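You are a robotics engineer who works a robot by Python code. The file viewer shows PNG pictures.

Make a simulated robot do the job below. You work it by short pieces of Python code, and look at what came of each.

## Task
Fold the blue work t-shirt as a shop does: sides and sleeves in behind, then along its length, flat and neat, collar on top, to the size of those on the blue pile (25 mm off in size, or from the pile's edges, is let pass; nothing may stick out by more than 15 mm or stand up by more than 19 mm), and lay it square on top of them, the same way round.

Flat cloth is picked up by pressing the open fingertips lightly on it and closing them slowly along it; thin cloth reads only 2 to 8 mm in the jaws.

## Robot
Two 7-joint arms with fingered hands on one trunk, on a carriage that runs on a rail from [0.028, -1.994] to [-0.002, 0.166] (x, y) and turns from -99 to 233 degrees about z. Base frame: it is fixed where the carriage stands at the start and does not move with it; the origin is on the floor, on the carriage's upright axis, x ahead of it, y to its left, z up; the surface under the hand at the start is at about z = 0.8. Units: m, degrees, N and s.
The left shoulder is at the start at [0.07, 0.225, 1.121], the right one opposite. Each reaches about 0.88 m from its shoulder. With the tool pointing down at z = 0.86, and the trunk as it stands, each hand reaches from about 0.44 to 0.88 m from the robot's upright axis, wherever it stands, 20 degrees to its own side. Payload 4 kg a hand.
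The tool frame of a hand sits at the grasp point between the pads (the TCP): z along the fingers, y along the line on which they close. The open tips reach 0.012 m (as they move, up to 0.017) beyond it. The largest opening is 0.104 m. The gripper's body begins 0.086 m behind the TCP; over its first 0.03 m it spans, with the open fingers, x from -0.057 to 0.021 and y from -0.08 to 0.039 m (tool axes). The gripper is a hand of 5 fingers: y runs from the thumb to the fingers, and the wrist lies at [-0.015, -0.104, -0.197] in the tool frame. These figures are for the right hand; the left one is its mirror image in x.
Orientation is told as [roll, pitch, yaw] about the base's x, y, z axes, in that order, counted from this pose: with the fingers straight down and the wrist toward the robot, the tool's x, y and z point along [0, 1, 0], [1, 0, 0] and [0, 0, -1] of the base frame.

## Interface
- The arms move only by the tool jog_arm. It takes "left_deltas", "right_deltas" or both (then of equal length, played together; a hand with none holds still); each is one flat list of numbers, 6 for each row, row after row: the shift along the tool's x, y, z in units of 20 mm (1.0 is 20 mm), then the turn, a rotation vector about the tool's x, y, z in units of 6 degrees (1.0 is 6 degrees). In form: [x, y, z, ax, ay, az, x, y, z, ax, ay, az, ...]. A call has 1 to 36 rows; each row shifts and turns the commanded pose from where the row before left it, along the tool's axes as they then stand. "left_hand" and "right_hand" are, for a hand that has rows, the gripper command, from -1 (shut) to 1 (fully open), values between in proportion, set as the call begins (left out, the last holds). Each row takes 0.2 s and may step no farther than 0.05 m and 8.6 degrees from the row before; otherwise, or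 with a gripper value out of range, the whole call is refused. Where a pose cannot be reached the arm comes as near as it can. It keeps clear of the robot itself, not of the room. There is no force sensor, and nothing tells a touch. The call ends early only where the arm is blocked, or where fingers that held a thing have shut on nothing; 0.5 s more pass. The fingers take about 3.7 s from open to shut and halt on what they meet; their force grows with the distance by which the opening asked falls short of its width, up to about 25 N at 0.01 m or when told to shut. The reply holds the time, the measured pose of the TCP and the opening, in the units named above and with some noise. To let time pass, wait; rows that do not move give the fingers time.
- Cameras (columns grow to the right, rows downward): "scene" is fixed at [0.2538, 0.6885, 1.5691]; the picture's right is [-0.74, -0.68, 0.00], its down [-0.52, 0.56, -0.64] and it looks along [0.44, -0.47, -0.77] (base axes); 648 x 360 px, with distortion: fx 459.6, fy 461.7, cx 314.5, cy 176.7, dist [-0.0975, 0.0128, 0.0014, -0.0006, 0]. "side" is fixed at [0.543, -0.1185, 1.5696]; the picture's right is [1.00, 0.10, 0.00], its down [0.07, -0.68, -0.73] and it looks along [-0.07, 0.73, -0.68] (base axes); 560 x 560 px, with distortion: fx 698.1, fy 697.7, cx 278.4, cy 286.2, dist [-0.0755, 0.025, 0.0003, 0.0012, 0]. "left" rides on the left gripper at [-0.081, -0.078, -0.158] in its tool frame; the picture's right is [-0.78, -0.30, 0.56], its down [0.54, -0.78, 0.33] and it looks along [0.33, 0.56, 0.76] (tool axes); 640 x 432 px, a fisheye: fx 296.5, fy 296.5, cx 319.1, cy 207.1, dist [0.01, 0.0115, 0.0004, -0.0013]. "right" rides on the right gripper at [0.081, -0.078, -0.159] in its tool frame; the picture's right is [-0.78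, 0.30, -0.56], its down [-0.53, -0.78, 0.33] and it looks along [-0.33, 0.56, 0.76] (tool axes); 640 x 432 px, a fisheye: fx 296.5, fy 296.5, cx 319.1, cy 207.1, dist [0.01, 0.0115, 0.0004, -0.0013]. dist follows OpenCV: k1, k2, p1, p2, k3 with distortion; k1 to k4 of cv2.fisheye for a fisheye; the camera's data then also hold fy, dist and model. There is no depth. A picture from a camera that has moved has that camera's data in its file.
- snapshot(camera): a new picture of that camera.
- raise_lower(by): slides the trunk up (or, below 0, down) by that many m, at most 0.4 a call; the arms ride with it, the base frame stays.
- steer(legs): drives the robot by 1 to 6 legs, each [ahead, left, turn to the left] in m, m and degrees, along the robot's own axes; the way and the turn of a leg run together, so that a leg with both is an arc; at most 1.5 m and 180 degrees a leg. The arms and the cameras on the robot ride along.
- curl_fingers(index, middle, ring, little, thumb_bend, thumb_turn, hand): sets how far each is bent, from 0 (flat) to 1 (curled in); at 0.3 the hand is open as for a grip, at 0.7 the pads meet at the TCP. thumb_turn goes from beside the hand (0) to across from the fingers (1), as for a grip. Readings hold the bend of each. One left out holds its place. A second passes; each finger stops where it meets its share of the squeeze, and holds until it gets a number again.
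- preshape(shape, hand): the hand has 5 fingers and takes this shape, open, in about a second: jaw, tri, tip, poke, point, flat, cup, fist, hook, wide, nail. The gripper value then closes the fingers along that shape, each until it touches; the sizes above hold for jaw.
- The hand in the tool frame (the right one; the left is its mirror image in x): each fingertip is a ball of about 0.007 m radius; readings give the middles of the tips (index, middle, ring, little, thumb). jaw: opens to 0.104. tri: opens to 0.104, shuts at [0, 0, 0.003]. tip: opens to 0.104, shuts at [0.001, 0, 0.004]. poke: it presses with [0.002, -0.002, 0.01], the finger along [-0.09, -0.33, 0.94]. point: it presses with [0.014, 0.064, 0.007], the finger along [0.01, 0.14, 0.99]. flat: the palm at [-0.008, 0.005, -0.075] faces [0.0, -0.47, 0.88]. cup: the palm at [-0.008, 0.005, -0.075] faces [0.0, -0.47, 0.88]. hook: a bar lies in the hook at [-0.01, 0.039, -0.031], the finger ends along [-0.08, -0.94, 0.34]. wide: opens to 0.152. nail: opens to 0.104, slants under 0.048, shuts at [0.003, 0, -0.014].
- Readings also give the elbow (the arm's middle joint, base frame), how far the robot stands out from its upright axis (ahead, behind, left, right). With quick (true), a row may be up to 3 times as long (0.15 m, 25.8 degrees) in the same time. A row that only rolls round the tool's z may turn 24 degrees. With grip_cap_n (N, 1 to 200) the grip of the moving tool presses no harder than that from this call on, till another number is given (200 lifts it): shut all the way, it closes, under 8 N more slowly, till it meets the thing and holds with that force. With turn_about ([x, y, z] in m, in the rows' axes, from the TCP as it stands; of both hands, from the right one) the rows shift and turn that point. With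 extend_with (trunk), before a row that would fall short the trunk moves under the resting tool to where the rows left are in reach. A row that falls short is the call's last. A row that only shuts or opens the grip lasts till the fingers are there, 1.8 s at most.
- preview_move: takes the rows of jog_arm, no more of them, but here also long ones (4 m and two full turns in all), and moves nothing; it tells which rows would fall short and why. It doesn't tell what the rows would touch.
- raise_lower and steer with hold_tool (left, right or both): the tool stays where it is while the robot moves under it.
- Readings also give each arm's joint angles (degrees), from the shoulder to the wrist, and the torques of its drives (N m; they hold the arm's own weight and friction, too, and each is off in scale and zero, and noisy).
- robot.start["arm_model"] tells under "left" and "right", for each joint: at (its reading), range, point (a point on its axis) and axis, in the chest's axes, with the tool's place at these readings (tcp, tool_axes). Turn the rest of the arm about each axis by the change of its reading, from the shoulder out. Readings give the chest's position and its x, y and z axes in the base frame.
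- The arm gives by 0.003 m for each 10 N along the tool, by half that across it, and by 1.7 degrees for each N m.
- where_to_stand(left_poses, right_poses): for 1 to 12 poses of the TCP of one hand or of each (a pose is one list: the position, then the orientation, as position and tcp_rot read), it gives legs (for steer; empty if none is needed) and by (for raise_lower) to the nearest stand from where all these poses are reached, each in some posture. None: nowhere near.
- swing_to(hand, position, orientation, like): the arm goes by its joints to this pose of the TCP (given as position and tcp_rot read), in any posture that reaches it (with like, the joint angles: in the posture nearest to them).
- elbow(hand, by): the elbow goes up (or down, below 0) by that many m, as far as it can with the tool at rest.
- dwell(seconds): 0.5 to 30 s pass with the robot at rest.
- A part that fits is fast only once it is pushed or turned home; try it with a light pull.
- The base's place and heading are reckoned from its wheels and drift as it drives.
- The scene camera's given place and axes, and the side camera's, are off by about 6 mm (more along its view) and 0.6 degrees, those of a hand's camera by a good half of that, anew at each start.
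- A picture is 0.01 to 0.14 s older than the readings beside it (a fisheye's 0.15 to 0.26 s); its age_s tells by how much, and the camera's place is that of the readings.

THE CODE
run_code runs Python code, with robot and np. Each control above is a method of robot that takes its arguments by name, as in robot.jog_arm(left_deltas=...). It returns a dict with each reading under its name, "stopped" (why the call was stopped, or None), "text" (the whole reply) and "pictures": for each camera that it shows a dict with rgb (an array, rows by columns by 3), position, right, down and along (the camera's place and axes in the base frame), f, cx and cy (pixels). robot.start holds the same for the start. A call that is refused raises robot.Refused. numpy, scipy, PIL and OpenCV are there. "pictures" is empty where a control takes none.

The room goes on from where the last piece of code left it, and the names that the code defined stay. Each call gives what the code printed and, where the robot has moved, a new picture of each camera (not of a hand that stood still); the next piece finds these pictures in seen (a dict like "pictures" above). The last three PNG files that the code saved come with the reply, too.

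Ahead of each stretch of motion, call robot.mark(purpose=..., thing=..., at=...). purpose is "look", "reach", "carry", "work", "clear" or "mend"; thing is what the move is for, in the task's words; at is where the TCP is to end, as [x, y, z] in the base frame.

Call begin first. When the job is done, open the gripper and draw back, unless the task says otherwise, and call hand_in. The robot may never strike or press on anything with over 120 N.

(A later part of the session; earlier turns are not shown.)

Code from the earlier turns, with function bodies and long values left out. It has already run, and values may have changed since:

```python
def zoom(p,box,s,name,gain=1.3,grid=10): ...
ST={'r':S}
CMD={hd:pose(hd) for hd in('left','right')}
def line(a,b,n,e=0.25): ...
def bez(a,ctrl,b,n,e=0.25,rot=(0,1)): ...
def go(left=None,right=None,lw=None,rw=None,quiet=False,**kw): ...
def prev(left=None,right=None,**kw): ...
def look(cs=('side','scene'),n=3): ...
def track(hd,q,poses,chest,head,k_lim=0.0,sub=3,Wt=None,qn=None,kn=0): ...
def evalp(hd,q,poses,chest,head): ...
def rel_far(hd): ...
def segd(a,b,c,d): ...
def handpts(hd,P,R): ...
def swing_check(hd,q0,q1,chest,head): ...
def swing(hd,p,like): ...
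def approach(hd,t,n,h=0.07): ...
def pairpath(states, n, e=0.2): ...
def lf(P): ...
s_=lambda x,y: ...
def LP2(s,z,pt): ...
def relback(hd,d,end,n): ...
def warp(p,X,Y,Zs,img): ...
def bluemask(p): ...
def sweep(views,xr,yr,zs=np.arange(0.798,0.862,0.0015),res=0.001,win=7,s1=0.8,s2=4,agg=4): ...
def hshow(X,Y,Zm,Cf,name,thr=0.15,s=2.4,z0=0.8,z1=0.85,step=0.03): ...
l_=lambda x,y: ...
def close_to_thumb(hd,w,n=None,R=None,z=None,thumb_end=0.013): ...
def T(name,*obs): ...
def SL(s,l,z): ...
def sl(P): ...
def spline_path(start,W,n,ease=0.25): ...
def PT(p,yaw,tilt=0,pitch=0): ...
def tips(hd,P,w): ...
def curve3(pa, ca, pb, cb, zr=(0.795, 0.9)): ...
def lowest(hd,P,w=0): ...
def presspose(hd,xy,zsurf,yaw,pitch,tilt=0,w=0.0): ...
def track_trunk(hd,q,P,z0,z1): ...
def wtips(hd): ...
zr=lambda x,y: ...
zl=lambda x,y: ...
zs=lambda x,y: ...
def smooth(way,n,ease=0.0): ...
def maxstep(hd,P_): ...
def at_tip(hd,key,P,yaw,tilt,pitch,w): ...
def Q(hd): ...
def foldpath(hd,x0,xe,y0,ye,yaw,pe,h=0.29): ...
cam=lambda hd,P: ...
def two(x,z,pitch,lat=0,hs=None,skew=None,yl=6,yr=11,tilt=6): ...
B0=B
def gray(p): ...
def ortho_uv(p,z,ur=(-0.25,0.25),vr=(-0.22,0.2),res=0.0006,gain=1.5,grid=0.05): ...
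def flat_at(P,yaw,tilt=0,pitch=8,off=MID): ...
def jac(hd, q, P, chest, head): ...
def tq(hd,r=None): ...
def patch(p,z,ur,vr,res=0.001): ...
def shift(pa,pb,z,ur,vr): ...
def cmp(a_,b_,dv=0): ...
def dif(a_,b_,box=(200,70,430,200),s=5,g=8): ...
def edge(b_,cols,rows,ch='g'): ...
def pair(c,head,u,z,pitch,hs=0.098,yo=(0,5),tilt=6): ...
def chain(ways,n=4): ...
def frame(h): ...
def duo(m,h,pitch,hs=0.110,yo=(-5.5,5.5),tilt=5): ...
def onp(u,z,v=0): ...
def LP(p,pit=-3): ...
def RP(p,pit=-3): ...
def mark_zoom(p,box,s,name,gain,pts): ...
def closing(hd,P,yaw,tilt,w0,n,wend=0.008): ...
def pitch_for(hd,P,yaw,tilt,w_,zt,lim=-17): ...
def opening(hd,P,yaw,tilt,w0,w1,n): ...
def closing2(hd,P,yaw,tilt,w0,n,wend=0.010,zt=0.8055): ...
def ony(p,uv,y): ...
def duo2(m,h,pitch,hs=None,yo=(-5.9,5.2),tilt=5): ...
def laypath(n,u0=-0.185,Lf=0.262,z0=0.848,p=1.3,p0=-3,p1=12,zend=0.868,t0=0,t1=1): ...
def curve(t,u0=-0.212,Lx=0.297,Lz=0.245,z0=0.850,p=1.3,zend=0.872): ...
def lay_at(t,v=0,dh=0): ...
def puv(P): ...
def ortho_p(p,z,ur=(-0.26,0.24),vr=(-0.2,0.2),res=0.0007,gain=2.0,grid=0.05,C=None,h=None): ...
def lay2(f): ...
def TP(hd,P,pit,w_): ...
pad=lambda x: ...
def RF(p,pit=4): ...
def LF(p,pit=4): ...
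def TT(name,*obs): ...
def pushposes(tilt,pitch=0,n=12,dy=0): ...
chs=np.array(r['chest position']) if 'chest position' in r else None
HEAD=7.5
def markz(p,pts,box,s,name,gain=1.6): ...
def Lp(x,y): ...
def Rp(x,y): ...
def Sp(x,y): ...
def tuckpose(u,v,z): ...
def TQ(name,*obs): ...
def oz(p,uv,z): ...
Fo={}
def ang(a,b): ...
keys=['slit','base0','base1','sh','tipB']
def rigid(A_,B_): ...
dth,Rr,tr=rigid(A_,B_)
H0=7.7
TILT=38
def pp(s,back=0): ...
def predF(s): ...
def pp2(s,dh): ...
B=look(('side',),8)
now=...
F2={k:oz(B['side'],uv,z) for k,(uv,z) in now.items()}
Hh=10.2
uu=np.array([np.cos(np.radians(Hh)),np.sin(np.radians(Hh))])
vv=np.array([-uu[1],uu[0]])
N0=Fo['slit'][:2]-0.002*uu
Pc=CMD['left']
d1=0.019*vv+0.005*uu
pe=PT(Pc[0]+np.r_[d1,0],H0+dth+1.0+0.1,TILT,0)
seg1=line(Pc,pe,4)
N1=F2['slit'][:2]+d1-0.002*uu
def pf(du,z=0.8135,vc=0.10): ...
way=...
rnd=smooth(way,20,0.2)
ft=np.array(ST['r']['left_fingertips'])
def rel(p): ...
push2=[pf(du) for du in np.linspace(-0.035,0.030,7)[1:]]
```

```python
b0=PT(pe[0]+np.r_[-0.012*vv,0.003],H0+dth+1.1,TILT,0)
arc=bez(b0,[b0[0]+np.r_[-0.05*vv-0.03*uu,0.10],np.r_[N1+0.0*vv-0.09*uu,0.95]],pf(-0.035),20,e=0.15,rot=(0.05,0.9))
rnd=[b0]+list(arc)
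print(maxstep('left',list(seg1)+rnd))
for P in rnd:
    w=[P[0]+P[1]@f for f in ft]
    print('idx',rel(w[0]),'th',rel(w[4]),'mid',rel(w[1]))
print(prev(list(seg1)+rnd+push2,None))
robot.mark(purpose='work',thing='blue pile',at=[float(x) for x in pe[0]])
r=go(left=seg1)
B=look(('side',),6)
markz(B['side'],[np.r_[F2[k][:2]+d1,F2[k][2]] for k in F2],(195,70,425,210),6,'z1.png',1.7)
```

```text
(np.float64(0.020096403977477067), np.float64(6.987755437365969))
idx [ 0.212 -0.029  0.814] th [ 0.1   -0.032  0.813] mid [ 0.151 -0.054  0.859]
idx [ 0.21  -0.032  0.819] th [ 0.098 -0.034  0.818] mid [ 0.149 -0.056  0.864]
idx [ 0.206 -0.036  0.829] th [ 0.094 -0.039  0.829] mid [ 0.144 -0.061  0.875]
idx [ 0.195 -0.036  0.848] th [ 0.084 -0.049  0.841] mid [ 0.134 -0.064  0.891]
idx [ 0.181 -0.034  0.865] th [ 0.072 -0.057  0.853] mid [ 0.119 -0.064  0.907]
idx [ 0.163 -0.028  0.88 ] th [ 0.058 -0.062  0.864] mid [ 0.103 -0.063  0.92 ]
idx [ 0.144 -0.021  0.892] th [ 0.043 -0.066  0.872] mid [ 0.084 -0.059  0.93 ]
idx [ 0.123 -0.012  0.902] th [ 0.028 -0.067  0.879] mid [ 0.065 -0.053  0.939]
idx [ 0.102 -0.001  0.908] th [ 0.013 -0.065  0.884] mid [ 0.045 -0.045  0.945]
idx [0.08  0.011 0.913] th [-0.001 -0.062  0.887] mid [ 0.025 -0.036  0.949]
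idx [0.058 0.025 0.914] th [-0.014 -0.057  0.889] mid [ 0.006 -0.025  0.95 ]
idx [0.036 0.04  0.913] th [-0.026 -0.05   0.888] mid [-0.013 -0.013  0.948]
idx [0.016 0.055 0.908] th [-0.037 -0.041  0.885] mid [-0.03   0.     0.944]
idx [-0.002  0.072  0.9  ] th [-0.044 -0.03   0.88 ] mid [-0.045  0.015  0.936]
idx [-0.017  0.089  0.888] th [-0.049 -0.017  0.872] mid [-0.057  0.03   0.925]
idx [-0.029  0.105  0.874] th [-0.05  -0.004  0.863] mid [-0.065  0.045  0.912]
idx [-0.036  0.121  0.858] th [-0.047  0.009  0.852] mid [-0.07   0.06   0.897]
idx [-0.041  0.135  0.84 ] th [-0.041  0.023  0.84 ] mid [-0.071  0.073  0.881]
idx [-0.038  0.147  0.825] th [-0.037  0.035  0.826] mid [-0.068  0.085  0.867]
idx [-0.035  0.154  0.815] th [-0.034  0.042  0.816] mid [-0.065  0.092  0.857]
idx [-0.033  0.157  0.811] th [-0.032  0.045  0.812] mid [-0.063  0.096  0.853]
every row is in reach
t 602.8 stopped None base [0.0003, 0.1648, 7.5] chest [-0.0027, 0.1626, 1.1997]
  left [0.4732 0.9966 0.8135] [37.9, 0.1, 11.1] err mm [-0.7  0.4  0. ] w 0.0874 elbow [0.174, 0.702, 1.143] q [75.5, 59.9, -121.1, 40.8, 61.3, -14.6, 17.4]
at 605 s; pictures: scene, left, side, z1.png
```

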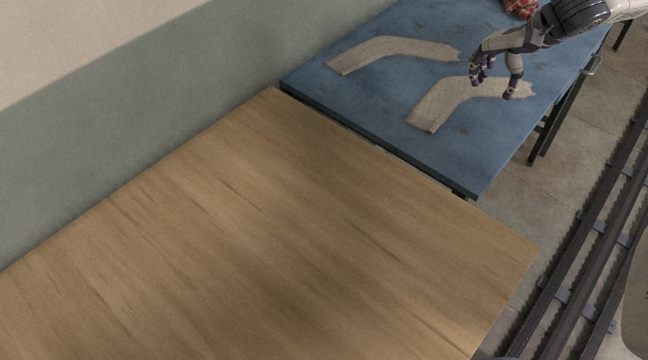

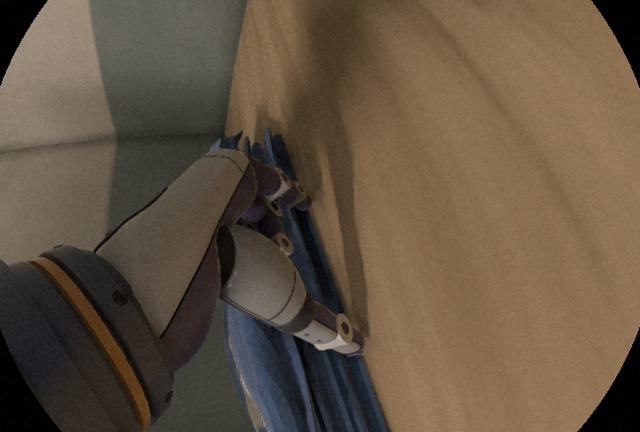

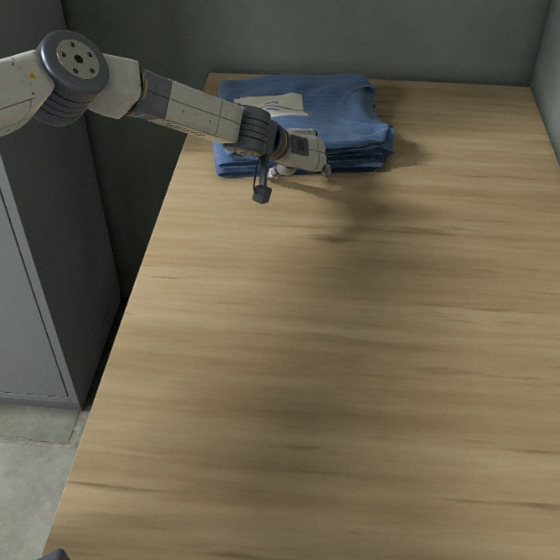

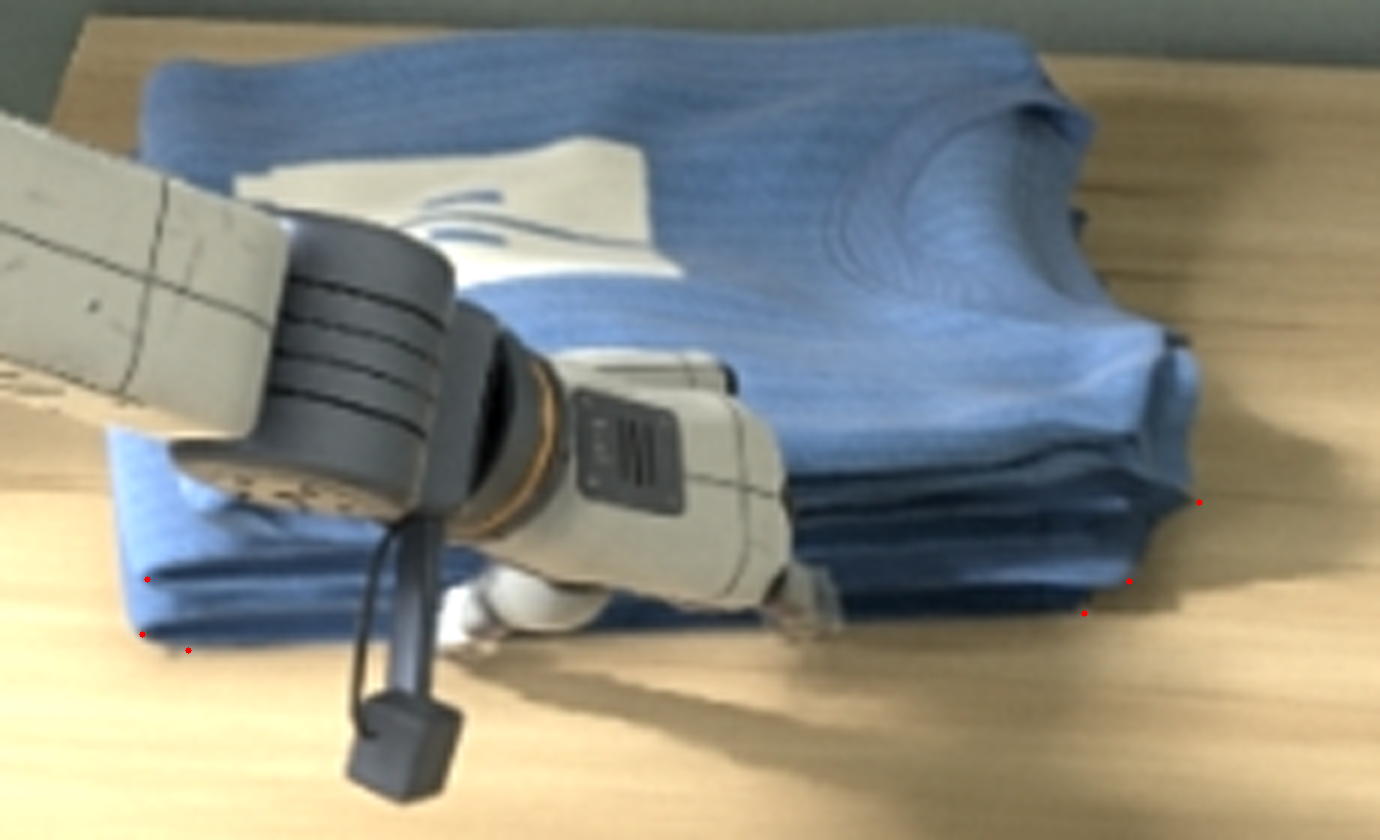

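```python
robot.mark(purpose='reach',thing='blue pile',at=[float(x) for x in rnd[-1][0]])
r=go(left=rnd)
B=look(('side','left'),4)
tp=np.array(wtips('left')); print([rel(x) for x in tp], r['left_fingertips'])
markz(B['side'],list(tp)+[np.r_[F2[k][:2]+d1,F2[k][2]] for k in F2],(165,60,425,200),5,'z1.png',1.7)
```

```text
t 610.4 stopped None base [0.0003, 0.1648, 7.5] chest [-0.0027, 0.163, 1.1997]
  left [0.2645 1.0807 0.8129] [-25.0, 0.1, 100.4] err mm [-1.7  0.6 -0.6] w 0.0952 elbow [0.05, 0.734, 1.165] q [67.5, 81.7, -118.3, 45.9, 83.8, -15.5, 92.6]
[array([-0.035,  0.155,  0.809]), array([-0.064,  0.097,  0.852]), array([-0.082,  0.093,  0.852]), array([-0.095,  0.093,  0.854]), array([-0.036,  0.042,  0.811])] [[0.0001, 0.054, 0.0043], [0.0088, -0.0043, -0.0473], [0.025, -0.0074, -0.0547], [0.0356, -0.0076, -0.0622], [0.0001, -0.0593, 0.0018]]
at 613 s; pictures: scene, left, side, z1.png
```

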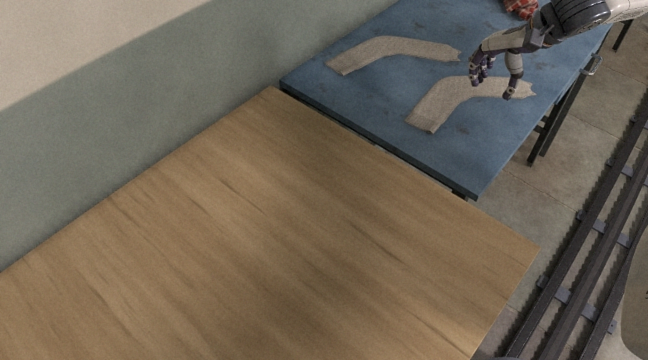

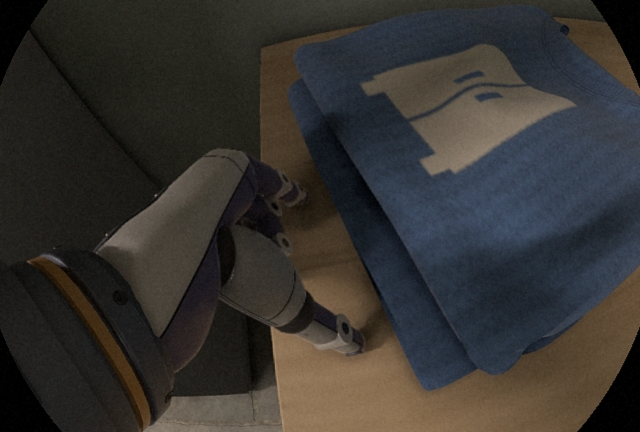

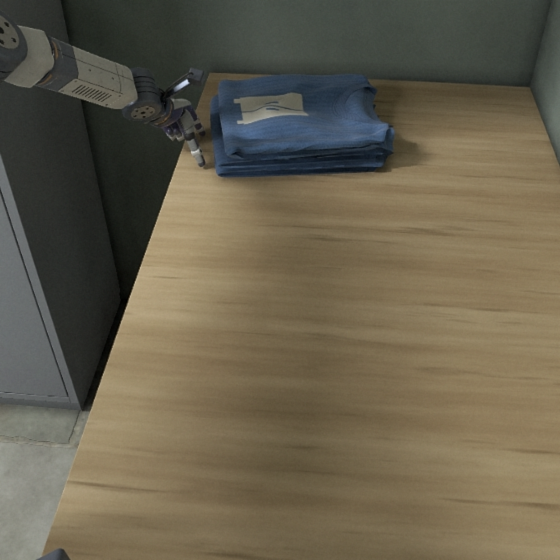

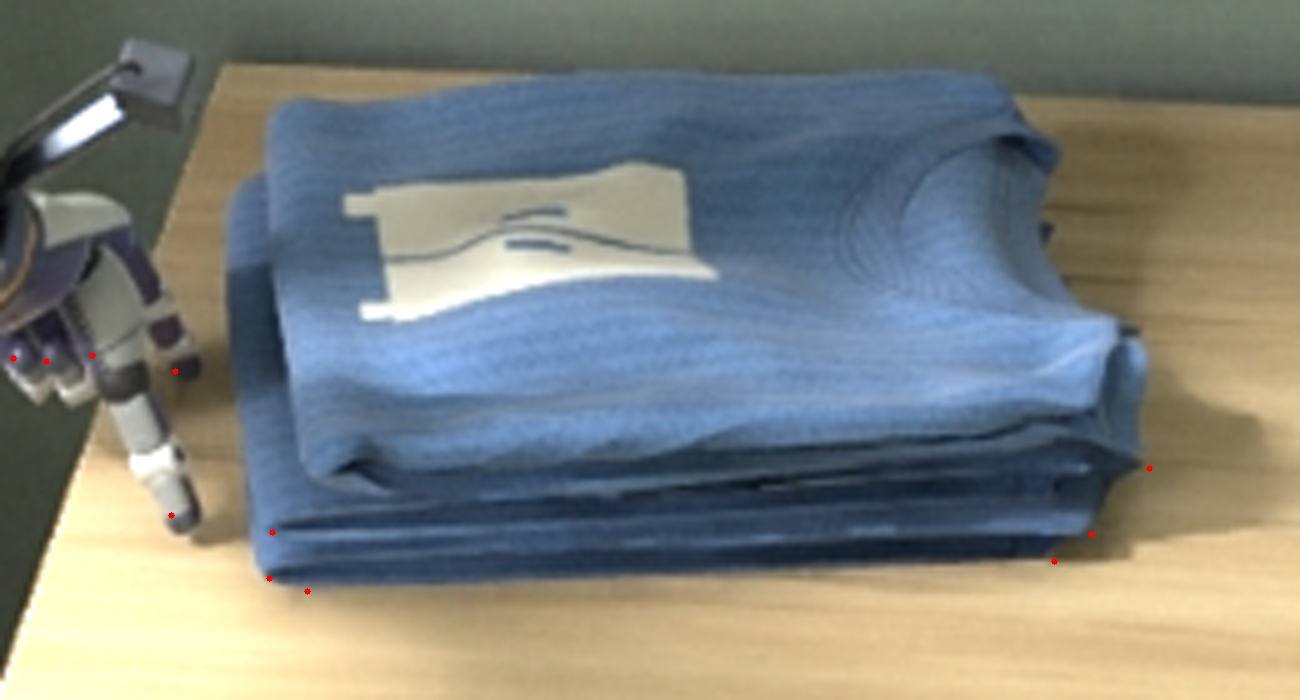

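```python
Bq=B
dus=-0.035+(0.010+0.035)*np.array([0.12,0.26,0.4,0.54,0.68,0.82,0.93,1.0])
robot.mark(purpose='work',thing='blue pile',at=[float(x) for x in pf(0.015,0.8145)[0]])
r=go(left=[pf(du,0.8145) for du in dus])
B=look(('side','left'),5)
tp=np.array(wtips('left')); print([rel(x) for x in tp])
markz(B['side'],[Fo[k] for k in Fo],(200,65,425,190),6,'z1.png',1.7)
markz(B0['side'],[Fo[k] for k in Fo],(200,65,425,190),6,'z2.png',1.7)
```

```text
t 616.0 stopped None base [0.0003, 0.1648, 7.5] chest [-0.0031, 0.1629, 1.1997]
  left [0.3092 1.0887 0.8131] [-24.9, 0.1, 100.4] err mm [-1.3  0.6 -1.4] w 0.1029 elbow [0.093, 0.726, 1.141] q [63.5, 73.4, -112.9, 34.0, 97.5, -18.7, 78.8]
[array([0.009, 0.161, 0.811]), array([-0.019,  0.096,  0.852]), array([-0.037,  0.093,  0.852]), array([-0.05 ,  0.093,  0.854]), array([0.01 , 0.042, 0.812])]
at 616 s; pictures: scene, left, side, z1.png, z2.png
```

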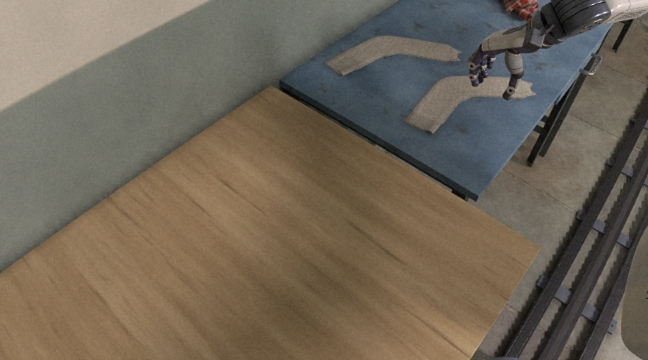

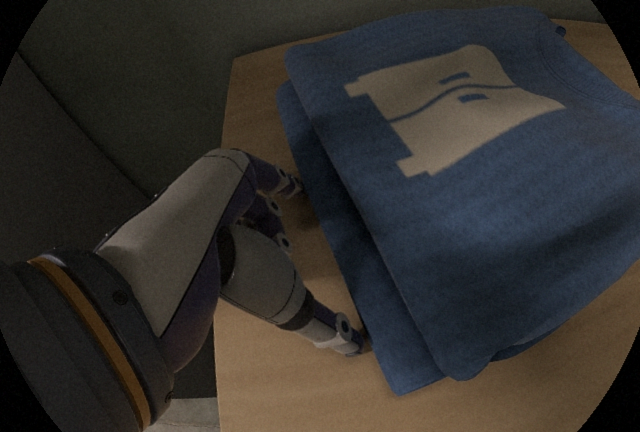

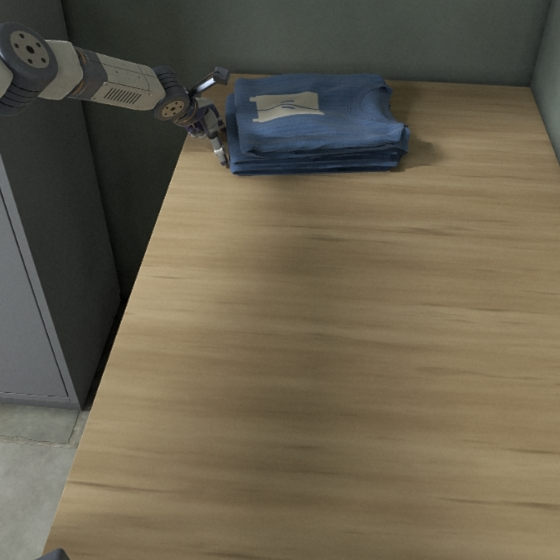

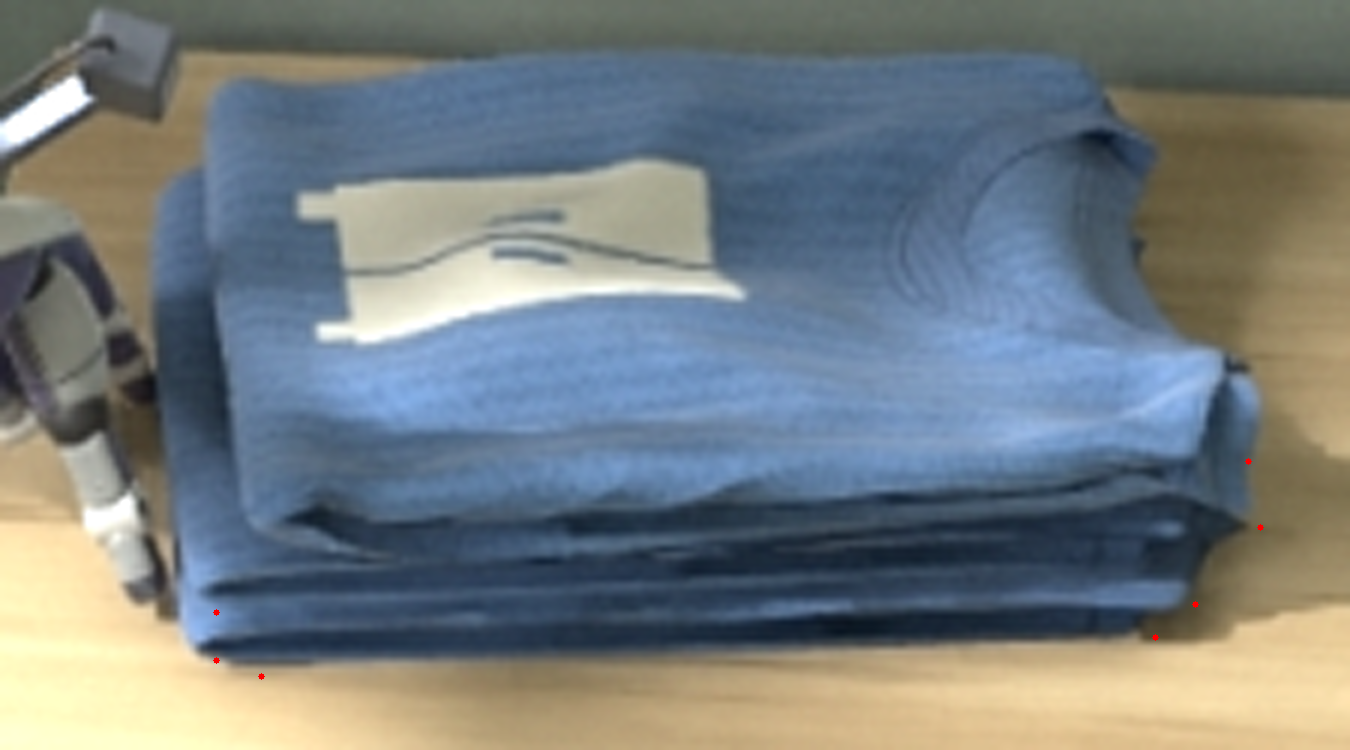

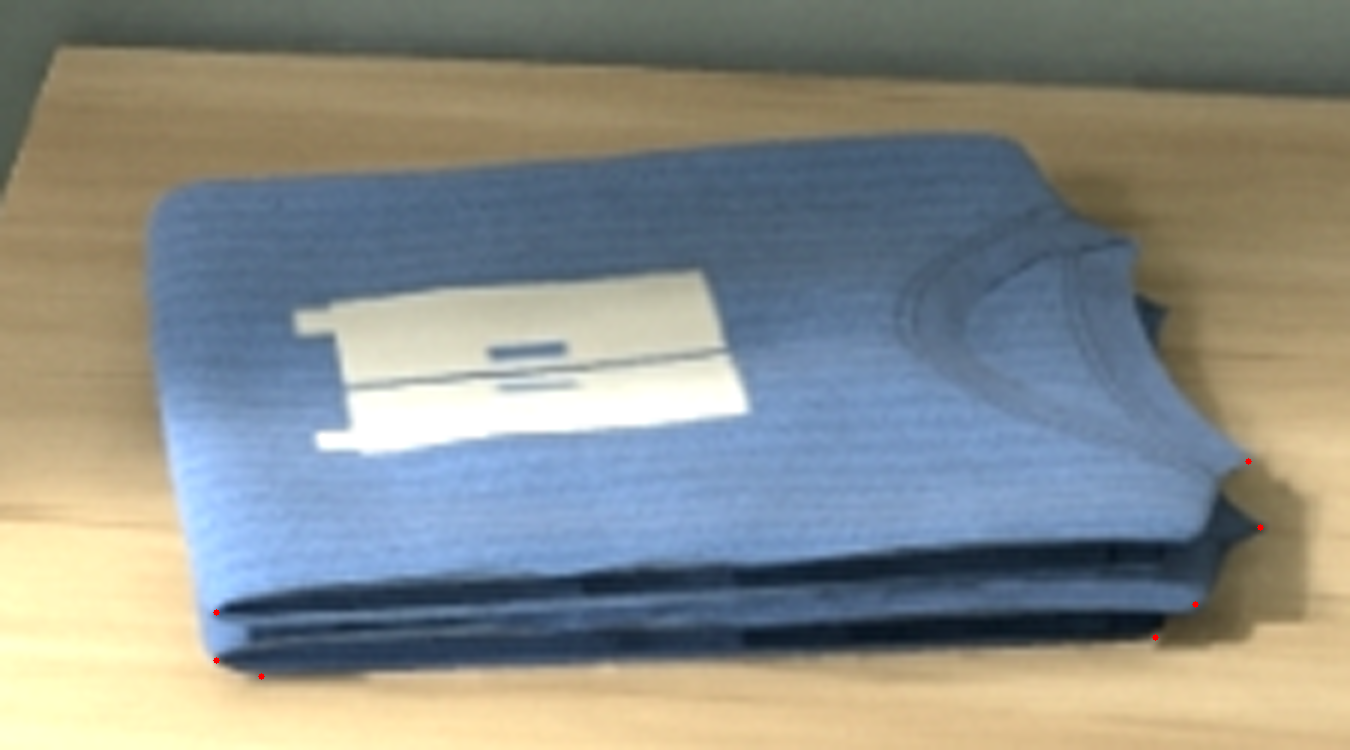

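```python
B=look(('side','left'),10)
print(B['left']['position'], rel(B['left']['position']))
zoom(B['left'],(260,0,640,420),3,'z1.png',gain=2.6,grid=20)
zoom(B['side'],(215,68,300,180),11,'z2.png',gain=2.2)
zoom(B['side'],(345,68,420,180),11,'z3.png',gain=2.2)
```

```text
[0.32961535 1.01552164 0.99103054] [0.016 0.025 0.991]
at 616 s; pictures: z1.png, z2.png, z3.png
```

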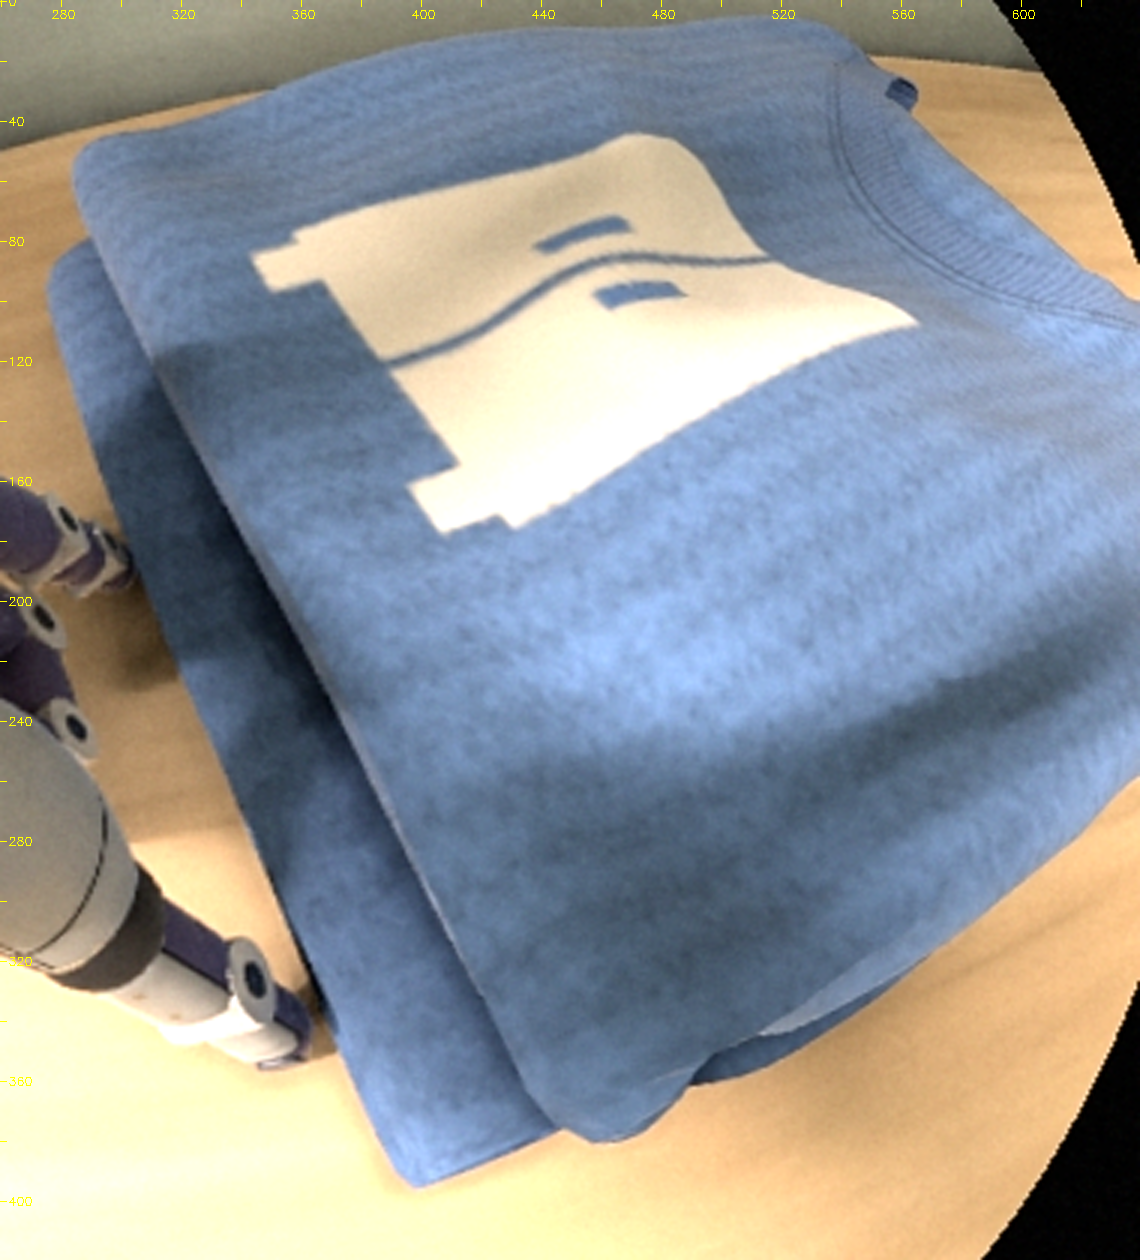

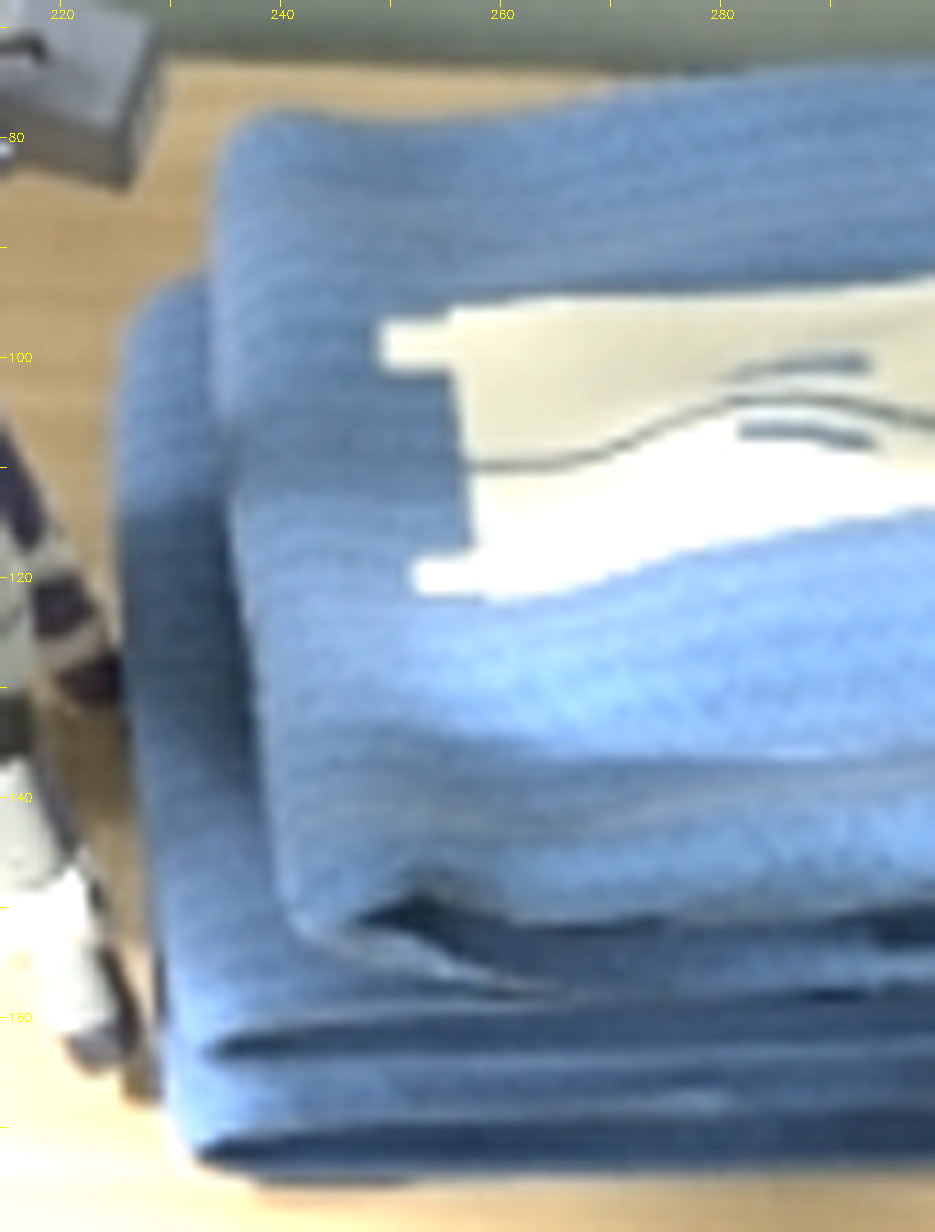

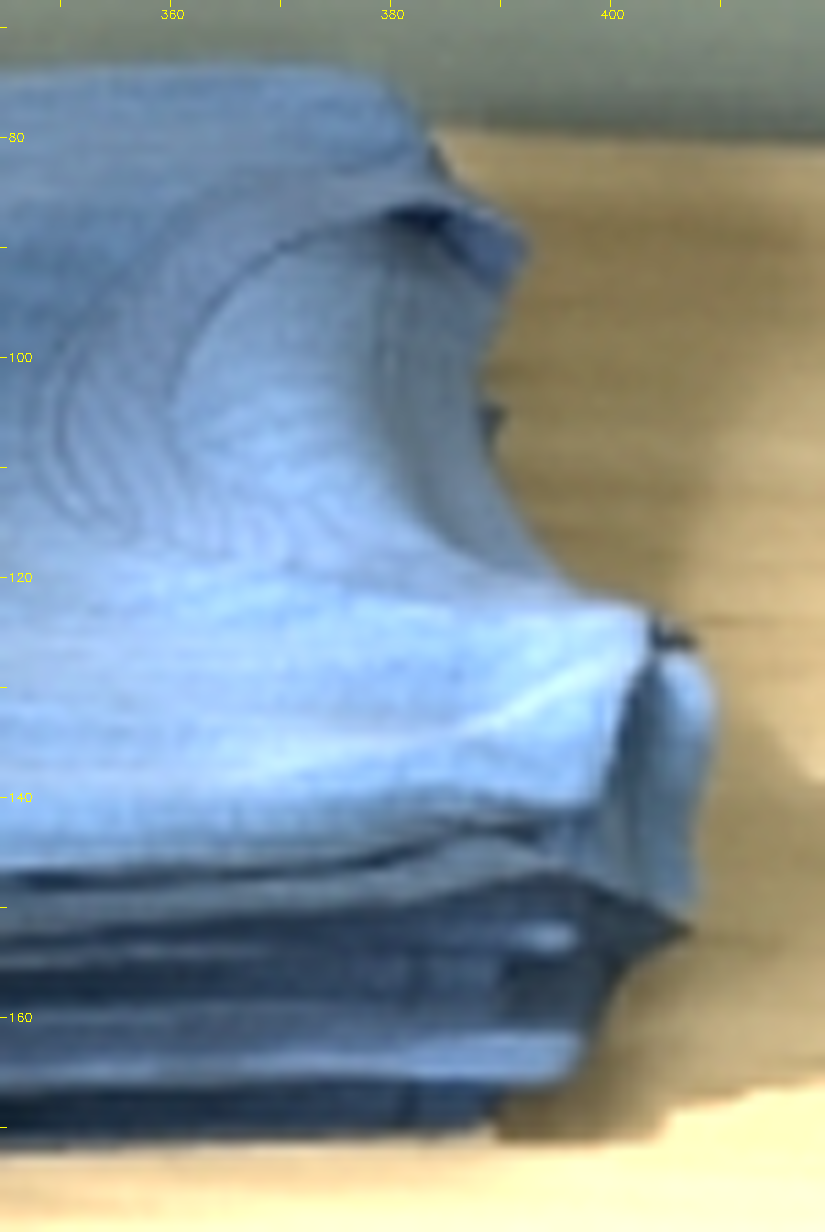

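```python
def Lz(x,y): return (260+x/3-0.5,y/3-0.5)
def Sz(x,y): return (215+x/11-0.5,68+y/11-0.5)
def rl(P): d=P[:2]-N1; return np.round([d@uu,d@vv],4).tolist()
for nm,pts,zs,camn,fz in [('slab L',[(50,300),(135,570),(225,780),(340,1060),(398,1170)],[0.8265],'left',Lz),
                  ('shirt L',[(75,200),(155,370),(265,575),(385,820),(535,1095)],[0.842,0.852],'left',Lz),
                  ('slab S',[(113,400),(120,650),(140,850),(168,1020)],[0.829],'side',Sz),
                  ('shirt S',[(213,220),(215,400),(245,620),(275,880)],[0.842,0.852],'side',Sz)]:
    for z in zs:
        print(nm,z,[rl(oz(B[camn],fz(*p),z)) for p in pts])
for nm,uv,z in [('slitT',Sz(210,1047),0.826),('slit',Sz(200,1157),0.808),('tipB',(407.5,152),0.816),('shT',(397,152.8),0.834),('shB',(397.3,164),0.816),('ctipR',(408,125.8),0.845),('ctipL',(392.6,90.5),0.85),('tipT far',(390.6,105),0.834)]:
    print(nm,rl(oz(B['side'],uv,z)))
for nm,uv,z in [('o tipT near',(407.6,141.4),0.834),('o tipT far',(389,105),0.834),('o slitT',(235.5,166.5),0.826),('o edge',(224,105),0.829),('o edge',(227,135),0.829),('o edge',(232,162),0.829)]:
    print(nm,rl(oz(B0['side'],uv,z)))
```

```text
slab L 0.8265 [[0.0192, 0.2663], [0.0157, 0.1515], [0.0182, 0.0944], [0.0199, 0.035], [0.0224, 0.0126]]
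shirt L 0.842 [[0.0384, 0.2964], [0.0376, 0.198], [0.0403, 0.1271], [0.0417, 0.07], [0.0463, 0.0163]]
shirt L 0.852 [[0.0369, 0.2782], [0.0362, 0.1864], [0.0387, 0.1202], [0.0399, 0.0669], [0.0443, 0.0169]]
slab S 0.829 [[0.0196, 0.2414], [0.0192, 0.1452], [0.0215, 0.0745], [0.0252, 0.0183]]
shirt S 0.842 [[0.041, 0.2899], [0.0394, 0.2158], [0.0426, 0.1319], [0.0451, 0.0417]]
shirt S 0.852 [[0.0408, 0.2703], [0.0392, 0.1972], [0.0424, 0.1145], [0.0449, 0.0256]]
slitT [0.0323, 0.0139]
slit [0.0297, 0.0068]
tipB [0.3787, 0.0449]
shT [0.3492, 0.0151]
shB [0.3495, 0.0033]
ctipR [0.3872, 0.0966]
ctipL [0.3834, 0.2383]
tipT far [0.3739, 0.2038]
o tipT near [0.3788, 0.0553]
o tipT far [0.3705, 0.204]
o slitT [0.0356, 0.0004]
o edge [0.0178, 0.2364]
o edge [0.0218, 0.1117]
o edge [0.0293, 0.0118]
at 616 s; pictures: none, as the robot has not moved
```

```python
def TR_(name,*obs):
    import io,contextlib
    with contextlib.redirect_stdout(io.StringIO()):
        P,e=T(name,*obs)
    print(name,rel(P),np.round(e,4)); return P
TR_('foot far a',('left',Lz(250,255)),('side',Sz(381,322)))
TR_('foot far b',('left',Lz(270,292)),('side',Sz(382,367)))
TR_('mid line',('left',Lz(386,364)),('side',Sz(466,467)))
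TR_('foot near a',('left',Lz(409,487)),('side',Sz(412,561)))
TR_('foot near b',('left',Lz(442,534)),('side',Sz(415,595)))
TR_('hump',('left',Lz(625,256)),('side',Sz(790,399)))
TR_('corner near',('left',Lz(610,1141)),('side',Sz(330,940)))
TR_('slab corner',('left',Lz(420,1186)),('side',Sz(195,1045)))
# reach
for cz in [1.2,1.1,1.03]:
  for yaw,tilt,pitch in [(10,35,-10),(10,25,-25),(10,20,-40),(25,15,-25),(25,15,-40),(25,5,-50),(35,10,-35),(20,25,-15)]:
    c=N1+0.055*uu+0.145*vv
    P=PT(np.array([c[0],c[1],0.85]),yaw,tilt,pitch)
    wr_=P[0]+P[1]@np.array([0.015,-0.104,-0.197])
    sh_=np.array([0.037,0.395,cz])
    up=PT(P[0]+np.array([-0.03,-0.03,0.05]),yaw,tilt,pitch)
    m,e,qs,el=evalp('left',Q('left'),list(line(CMD['left'],up,12))+[P],np.array([chs[0],chs[1],cz]),HEAD)
    print(cz,(yaw,tilt,pitch),'d %.3f'%np.linalg.norm(wr_-sh_),round(m,1),round(e,4),np.round(qs[-1]))
```

```text
foot far a [0.071 0.212 0.859] [0.0009 0.0009]
foot far b [0.07  0.196 0.857] [0.0011 0.0011]
mid line [0.085 0.162 0.855] [0.0007 0.0007]
foot near a [0.073 0.127 0.855] [0.0009 0.0009]
foot near b [0.073 0.113 0.856] [0.0007 0.0007]
hump [0.145 0.157 0.87 ] [0.0005 0.0005]
corner near [0.053 0.005 0.852] [0.0008 0.0008]
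slab corner [0.027 0.009 0.83 ] [0.0025 0.0025]
1.2 (10, 35, -10) d 0.684 0.0 1.636 [ -66.  -23. -147.    2. -164.   53. -172.]
1.2 (10, 25, -25) d 0.702 0.0 1.0269 [  14.  -23. -147.    2. -164.  115. -172.]
1.2 (10, 20, -40) d 0.722 0.0 1.6935 [ -66.  -23. -147.    2. -164. -115.  172.]
1.2 (25, 15, -25) d 0.694 0.0 1.6149 [ 170.  -23.  -43.    2.   97. -115. -172.]
1.2 (25, 15, -40) d 0.695 0.0 0.1169 [  45.   67. -106.   18.  -93.  -42.  172.]
1.2 (25, 5, -50) d 0.727 0.0 1.1974 [ -48.   89.   19.   77. -164.  -22. -109.]
1.2 (35, 10, -35) d 0.683 0.0 0.1039 [ 46.  76. -97.  33. -84. -27. 172.]
1.2 (20, 25, -15) d 0.688 21.4 0.3233 [ -6. 107. -68.  93. 104.  41.  15.]
1.1 (10, 35, -10) d 0.661 0.0 0.0205 [  71.   66. -107.    4.  164.  -35.  -97.]
1.1 (10, 25, -25) d 0.676 0.0 1.6326 [ 170.  -23. -147.    2. -104. -115. -172.]
1.1 (10, 20, -40) d 0.690 0.0 1.2522 [ -66.   26. -123.    2.  132.   55.  155.]
1.1 (25, 15, -25) d 0.669 0.0 0.1144 [ 106.   81. -133.   31.  164.  -22.  -95.]
1.1 (25, 15, -40) d 0.663 0.0 0.4453 [ 53.  95. -81. 125. -11. -71. 127.]
1.1 (25, 5, -50) d 0.691 0.0 0.1581 [ 146.   97. -147.   38.  -12.   27.   77.]
1.1 (35, 10, -35) d 0.653 24.6 0.0 [  67.   76. -109.   24.   43.   21.   68.]
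1.1 (20, 25, -15) d 0.666 0.0 0.0669 [  68.   63. -101.    2.  164.  -40.  -86.]
1.03 (10, 35, -10) d 0.655 26.5 0.0005 [  92.   75. -110.   22.  138.  -32.  -79.]
1.03 (10, 25, -25) d 0.667 0.0 1.4182 [  67.  -23.  -71.    2.  164. -115. -158.]
1.03 (10, 20, -40) d 0.676 0.0 0.9945 [ 122.   43.  -36.  101.  -60.  115. -172.]
1.03 (25, 15, -25) d 0.661 0.0 0.024 [  82.   72. -108.    8.  164.  -38.  -79.]
1.03 (25, 15, -40) d 0.649 9.2 0.0743 [ 147.  105. -138.   49.  142.  -18.  -81.]
1.03 (25, 5, -50) d 0.674 0.0 0.1059 [ 170.  106. -147.   30.  156.  -38. -100.]
1.03 (35, 10, -35) d 0.641 0.0 0.0539 [  87.   84. -110.   35.  164.  -15.  -83.]
1.03 (20, 25, -15) d 0.659 22.1 0.0005 [  89.   72. -108.   14.  142.  -35.  -70.]
at 616 s; pictures: none, as the robot has not moved
```

```python
def fp(u,v,z,yaw,tilt,pitch):
    c=N1+u*uu+v*vv
    return PT(np.array([c[0],c[1],z]),yaw,tilt,pitch)
print(np.round(fp(0,0,0,12,45,-5)[1],3))
cur=CMD['left']
for dz in [0.08,0.12]:
  for yaw,tilt,pitch in [(12,40,-4),(12,45,-4),(12,52,-4),(20,45,-4),(20,40,-4)]:
    hov=fp(0.05,0.145,0.885+dz,yaw,tilt,pitch)
    b1=PT(cur[0]+np.r_[-0.012*uu,0.004],Hh+90,-25,0)
    a1=bez(b1,[b1[0]+np.r_[-0.03*uu-0.02*vv,0.14]],hov,17,e=0.15,rot=(0.1,1.0))
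    m,e,qs,el=evalp('left',Q('left'),[b1]+list(a1),chs,HEAD)
    dn=[fp(0.05,0.145,z,yaw,tilt,pitch) for z in (0.885,0.865,0.848)]+[fp(0.06,0.145,0.848,yaw,tilt,pitch),fp(0.04,0.14,0.85,yaw,tilt,pitch)]
    m2,e2,qs2,el2=evalp('left',qs[-1],dn,chs-np.array([0,0,dz]),HEAD)
    print(dz,(yaw,tilt,pitch),round(m,1),round(e,4),np.round(qs[-1]),round(m2,1),round(e2,4),np.round(qs2[3]))
```

```text
[[-0.207  0.974 -0.087]
 [ 0.679  0.207  0.704]
 [ 0.704  0.087 -0.704]]
0.08 (12, 40, -4) 31.0 0.0 [  79.   75. -100.   27.  121.  -24.  -67.] 0.0 0.2563 [ 68.  65. -89.   9. 136. -27. -85.]
0.08 (12, 45, -4) 30.9 0.0 [  82.   78. -106.   35.  107.  -17.  -53.] 37.7 0.0 [ 70.  72. -98.  25. 123. -15. -69.]
0.08 (12, 52, -4) 28.9 0.0 [  89.   79. -118.   42.   69.  -11.  -15.] 15.8 0.0 [  83.   73. -127.   34.   81.   -4.  -14.]
0.08 (20, 45, -4) 31.0 0.0 [  86.   76. -112.   36.   80.  -19.  -20.] 25.5 0.0 [  76.   70. -110.   27.   94.  -15.  -29.]
0.08 (20, 40, -4) 31.1 0.0 [  83.   75. -106.   30.   98.  -23.  -39.] 34.9 0.0 [ 72.  67. -98.  17. 114. -21. -54.]
0.12 (12, 40, -4) 31.2 0.0 [  88.   77. -100.   30.  109.  -28.  -61.] 42.7 0.0 [ 78.  72. -96.  22. 121. -26. -71.]
0.12 (12, 45, -4) 31.0 0.0 [  89.   80. -104.   38.   95.  -23.  -49.] 38.1 0.0 [  80.   76. -103.   31.  108.  -18.  -56.]
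0.12 (12, 52, -4) 30.8 0.0 [  92.   82. -109.   45.   70.  -17.  -25.] 34.1 0.0 [  85.   78. -112.   39.   74.  -11.  -22.]
0.12 (20, 45, -4) 31.1 0.0 [  92.   79. -107.   39.   75.  -25.  -23.] 34.9 0.0 [  84.   74. -108.   33.   83.  -20.  -25.]
0.12 (20, 40, -4) 31.2 0.0 [  90.   77. -104.   33.   89.  -28.  -37.] 38.3 0.0 [  81.   72. -102.   25.  101.  -24.  -43.]
at 616 s; pictures: none, as the robot has not moved
```

```python
FY,FT_,FP=13,45,-2
dz=0.11
hov=fp(0.0485,0.148,0.885+dz,FY,FT_,FP)
b1=PT(cur[0]+np.r_[-0.012*uu,0.004],Hh+90,-25,0)
a1=[b1]+list(bez(b1,[b1[0]+np.r_[-0.03*uu-0.02*vv,0.16]],hov,19,e=0.15,rot=(0.15,1.0)))
ft=np.array(ST['r']['left_fingertips'])
for P in a1[:14]:
    w=[P[0]+P[1]@f for f in ft]
    print('idx',rel(w[0]),'th',rel(w[4]))
print(maxstep('left',a1)); txt=prev(a1,None); print(txt)
```

```text
idx [-0.001  0.16   0.817] th [-0.001  0.041  0.817]
idx [-0.002  0.16   0.821] th [-0.002  0.04   0.821]
idx [-0.003  0.159  0.829] th [-0.003  0.039  0.829]
idx [-0.005  0.158  0.841] th [-0.005  0.038  0.841]
idx [-0.005  0.157  0.856] th [-0.009  0.037  0.853]
idx [-0.001  0.155  0.872] th [-0.016  0.037  0.862]
idx [0.004 0.154 0.888] th [-0.023  0.038  0.872]
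idx [0.01  0.152 0.904] th [-0.029  0.041  0.882]
idx [0.016 0.15  0.919] th [-0.034  0.044  0.893]
idx [0.022 0.148 0.933] th [-0.039  0.049  0.904]
idx [0.029 0.146 0.947] th [-0.042  0.055  0.916]
idx [0.037 0.144 0.959] th [-0.044  0.063  0.927]
idx [0.046 0.144 0.97 ] th [-0.044  0.072  0.939]
idx [0.056 0.144 0.98 ] th [-0.043  0.082  0.951]
(np.float64(0.012910894850481565), np.float64(7.40665054752198))
every row is in reach
at 616 s; pictures: scene, side
```

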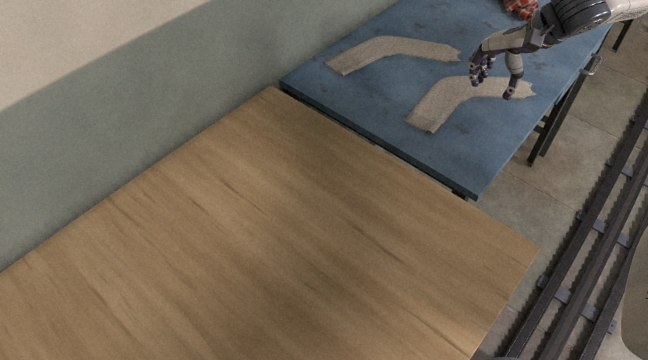

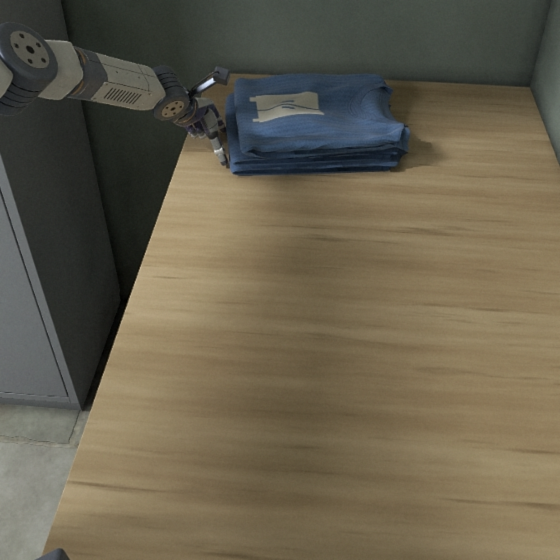

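```python
Bfold0=B
robot.mark(purpose='reach',thing='fold of the blue work t-shirt',at=[float(x) for x in fp(0.0485,0.148,0.8485,FY,FT_,FP)[0]])
r=go(left=a1,lw=0.04)
print(r['left_shape'],r['left_fingertips'])
B=look(('side','left'),6)
Bhov=B
zoom(B['side'],(150,0,420,190),5,'z1.png',gain=1.6)
```

```text
t 620.4 stopped None base [0.0003, 0.1648, 7.5] chest [-0.0026, 0.1629, 1.1991]
  left [0.3391 1.1435 0.9938] [44.7, -2.3, 13.1] err mm [-0.8  1.3 -1.2] w 0.0384 elbow [0.082, 0.733, 1.192] q [89.5, 78.0, -107.5, 34.9, 98.2, -22.8, -49.0]
tip [[0.0004, 0.0268, 0.0041], [0.0089, -0.0036, -0.0476], [0.025, -0.0074, -0.0547], [0.037, -0.0073, -0.063], [0.0004, -0.0283, 0.0028]]
at 620 s; pictures: scene, left, side, z1.png
```

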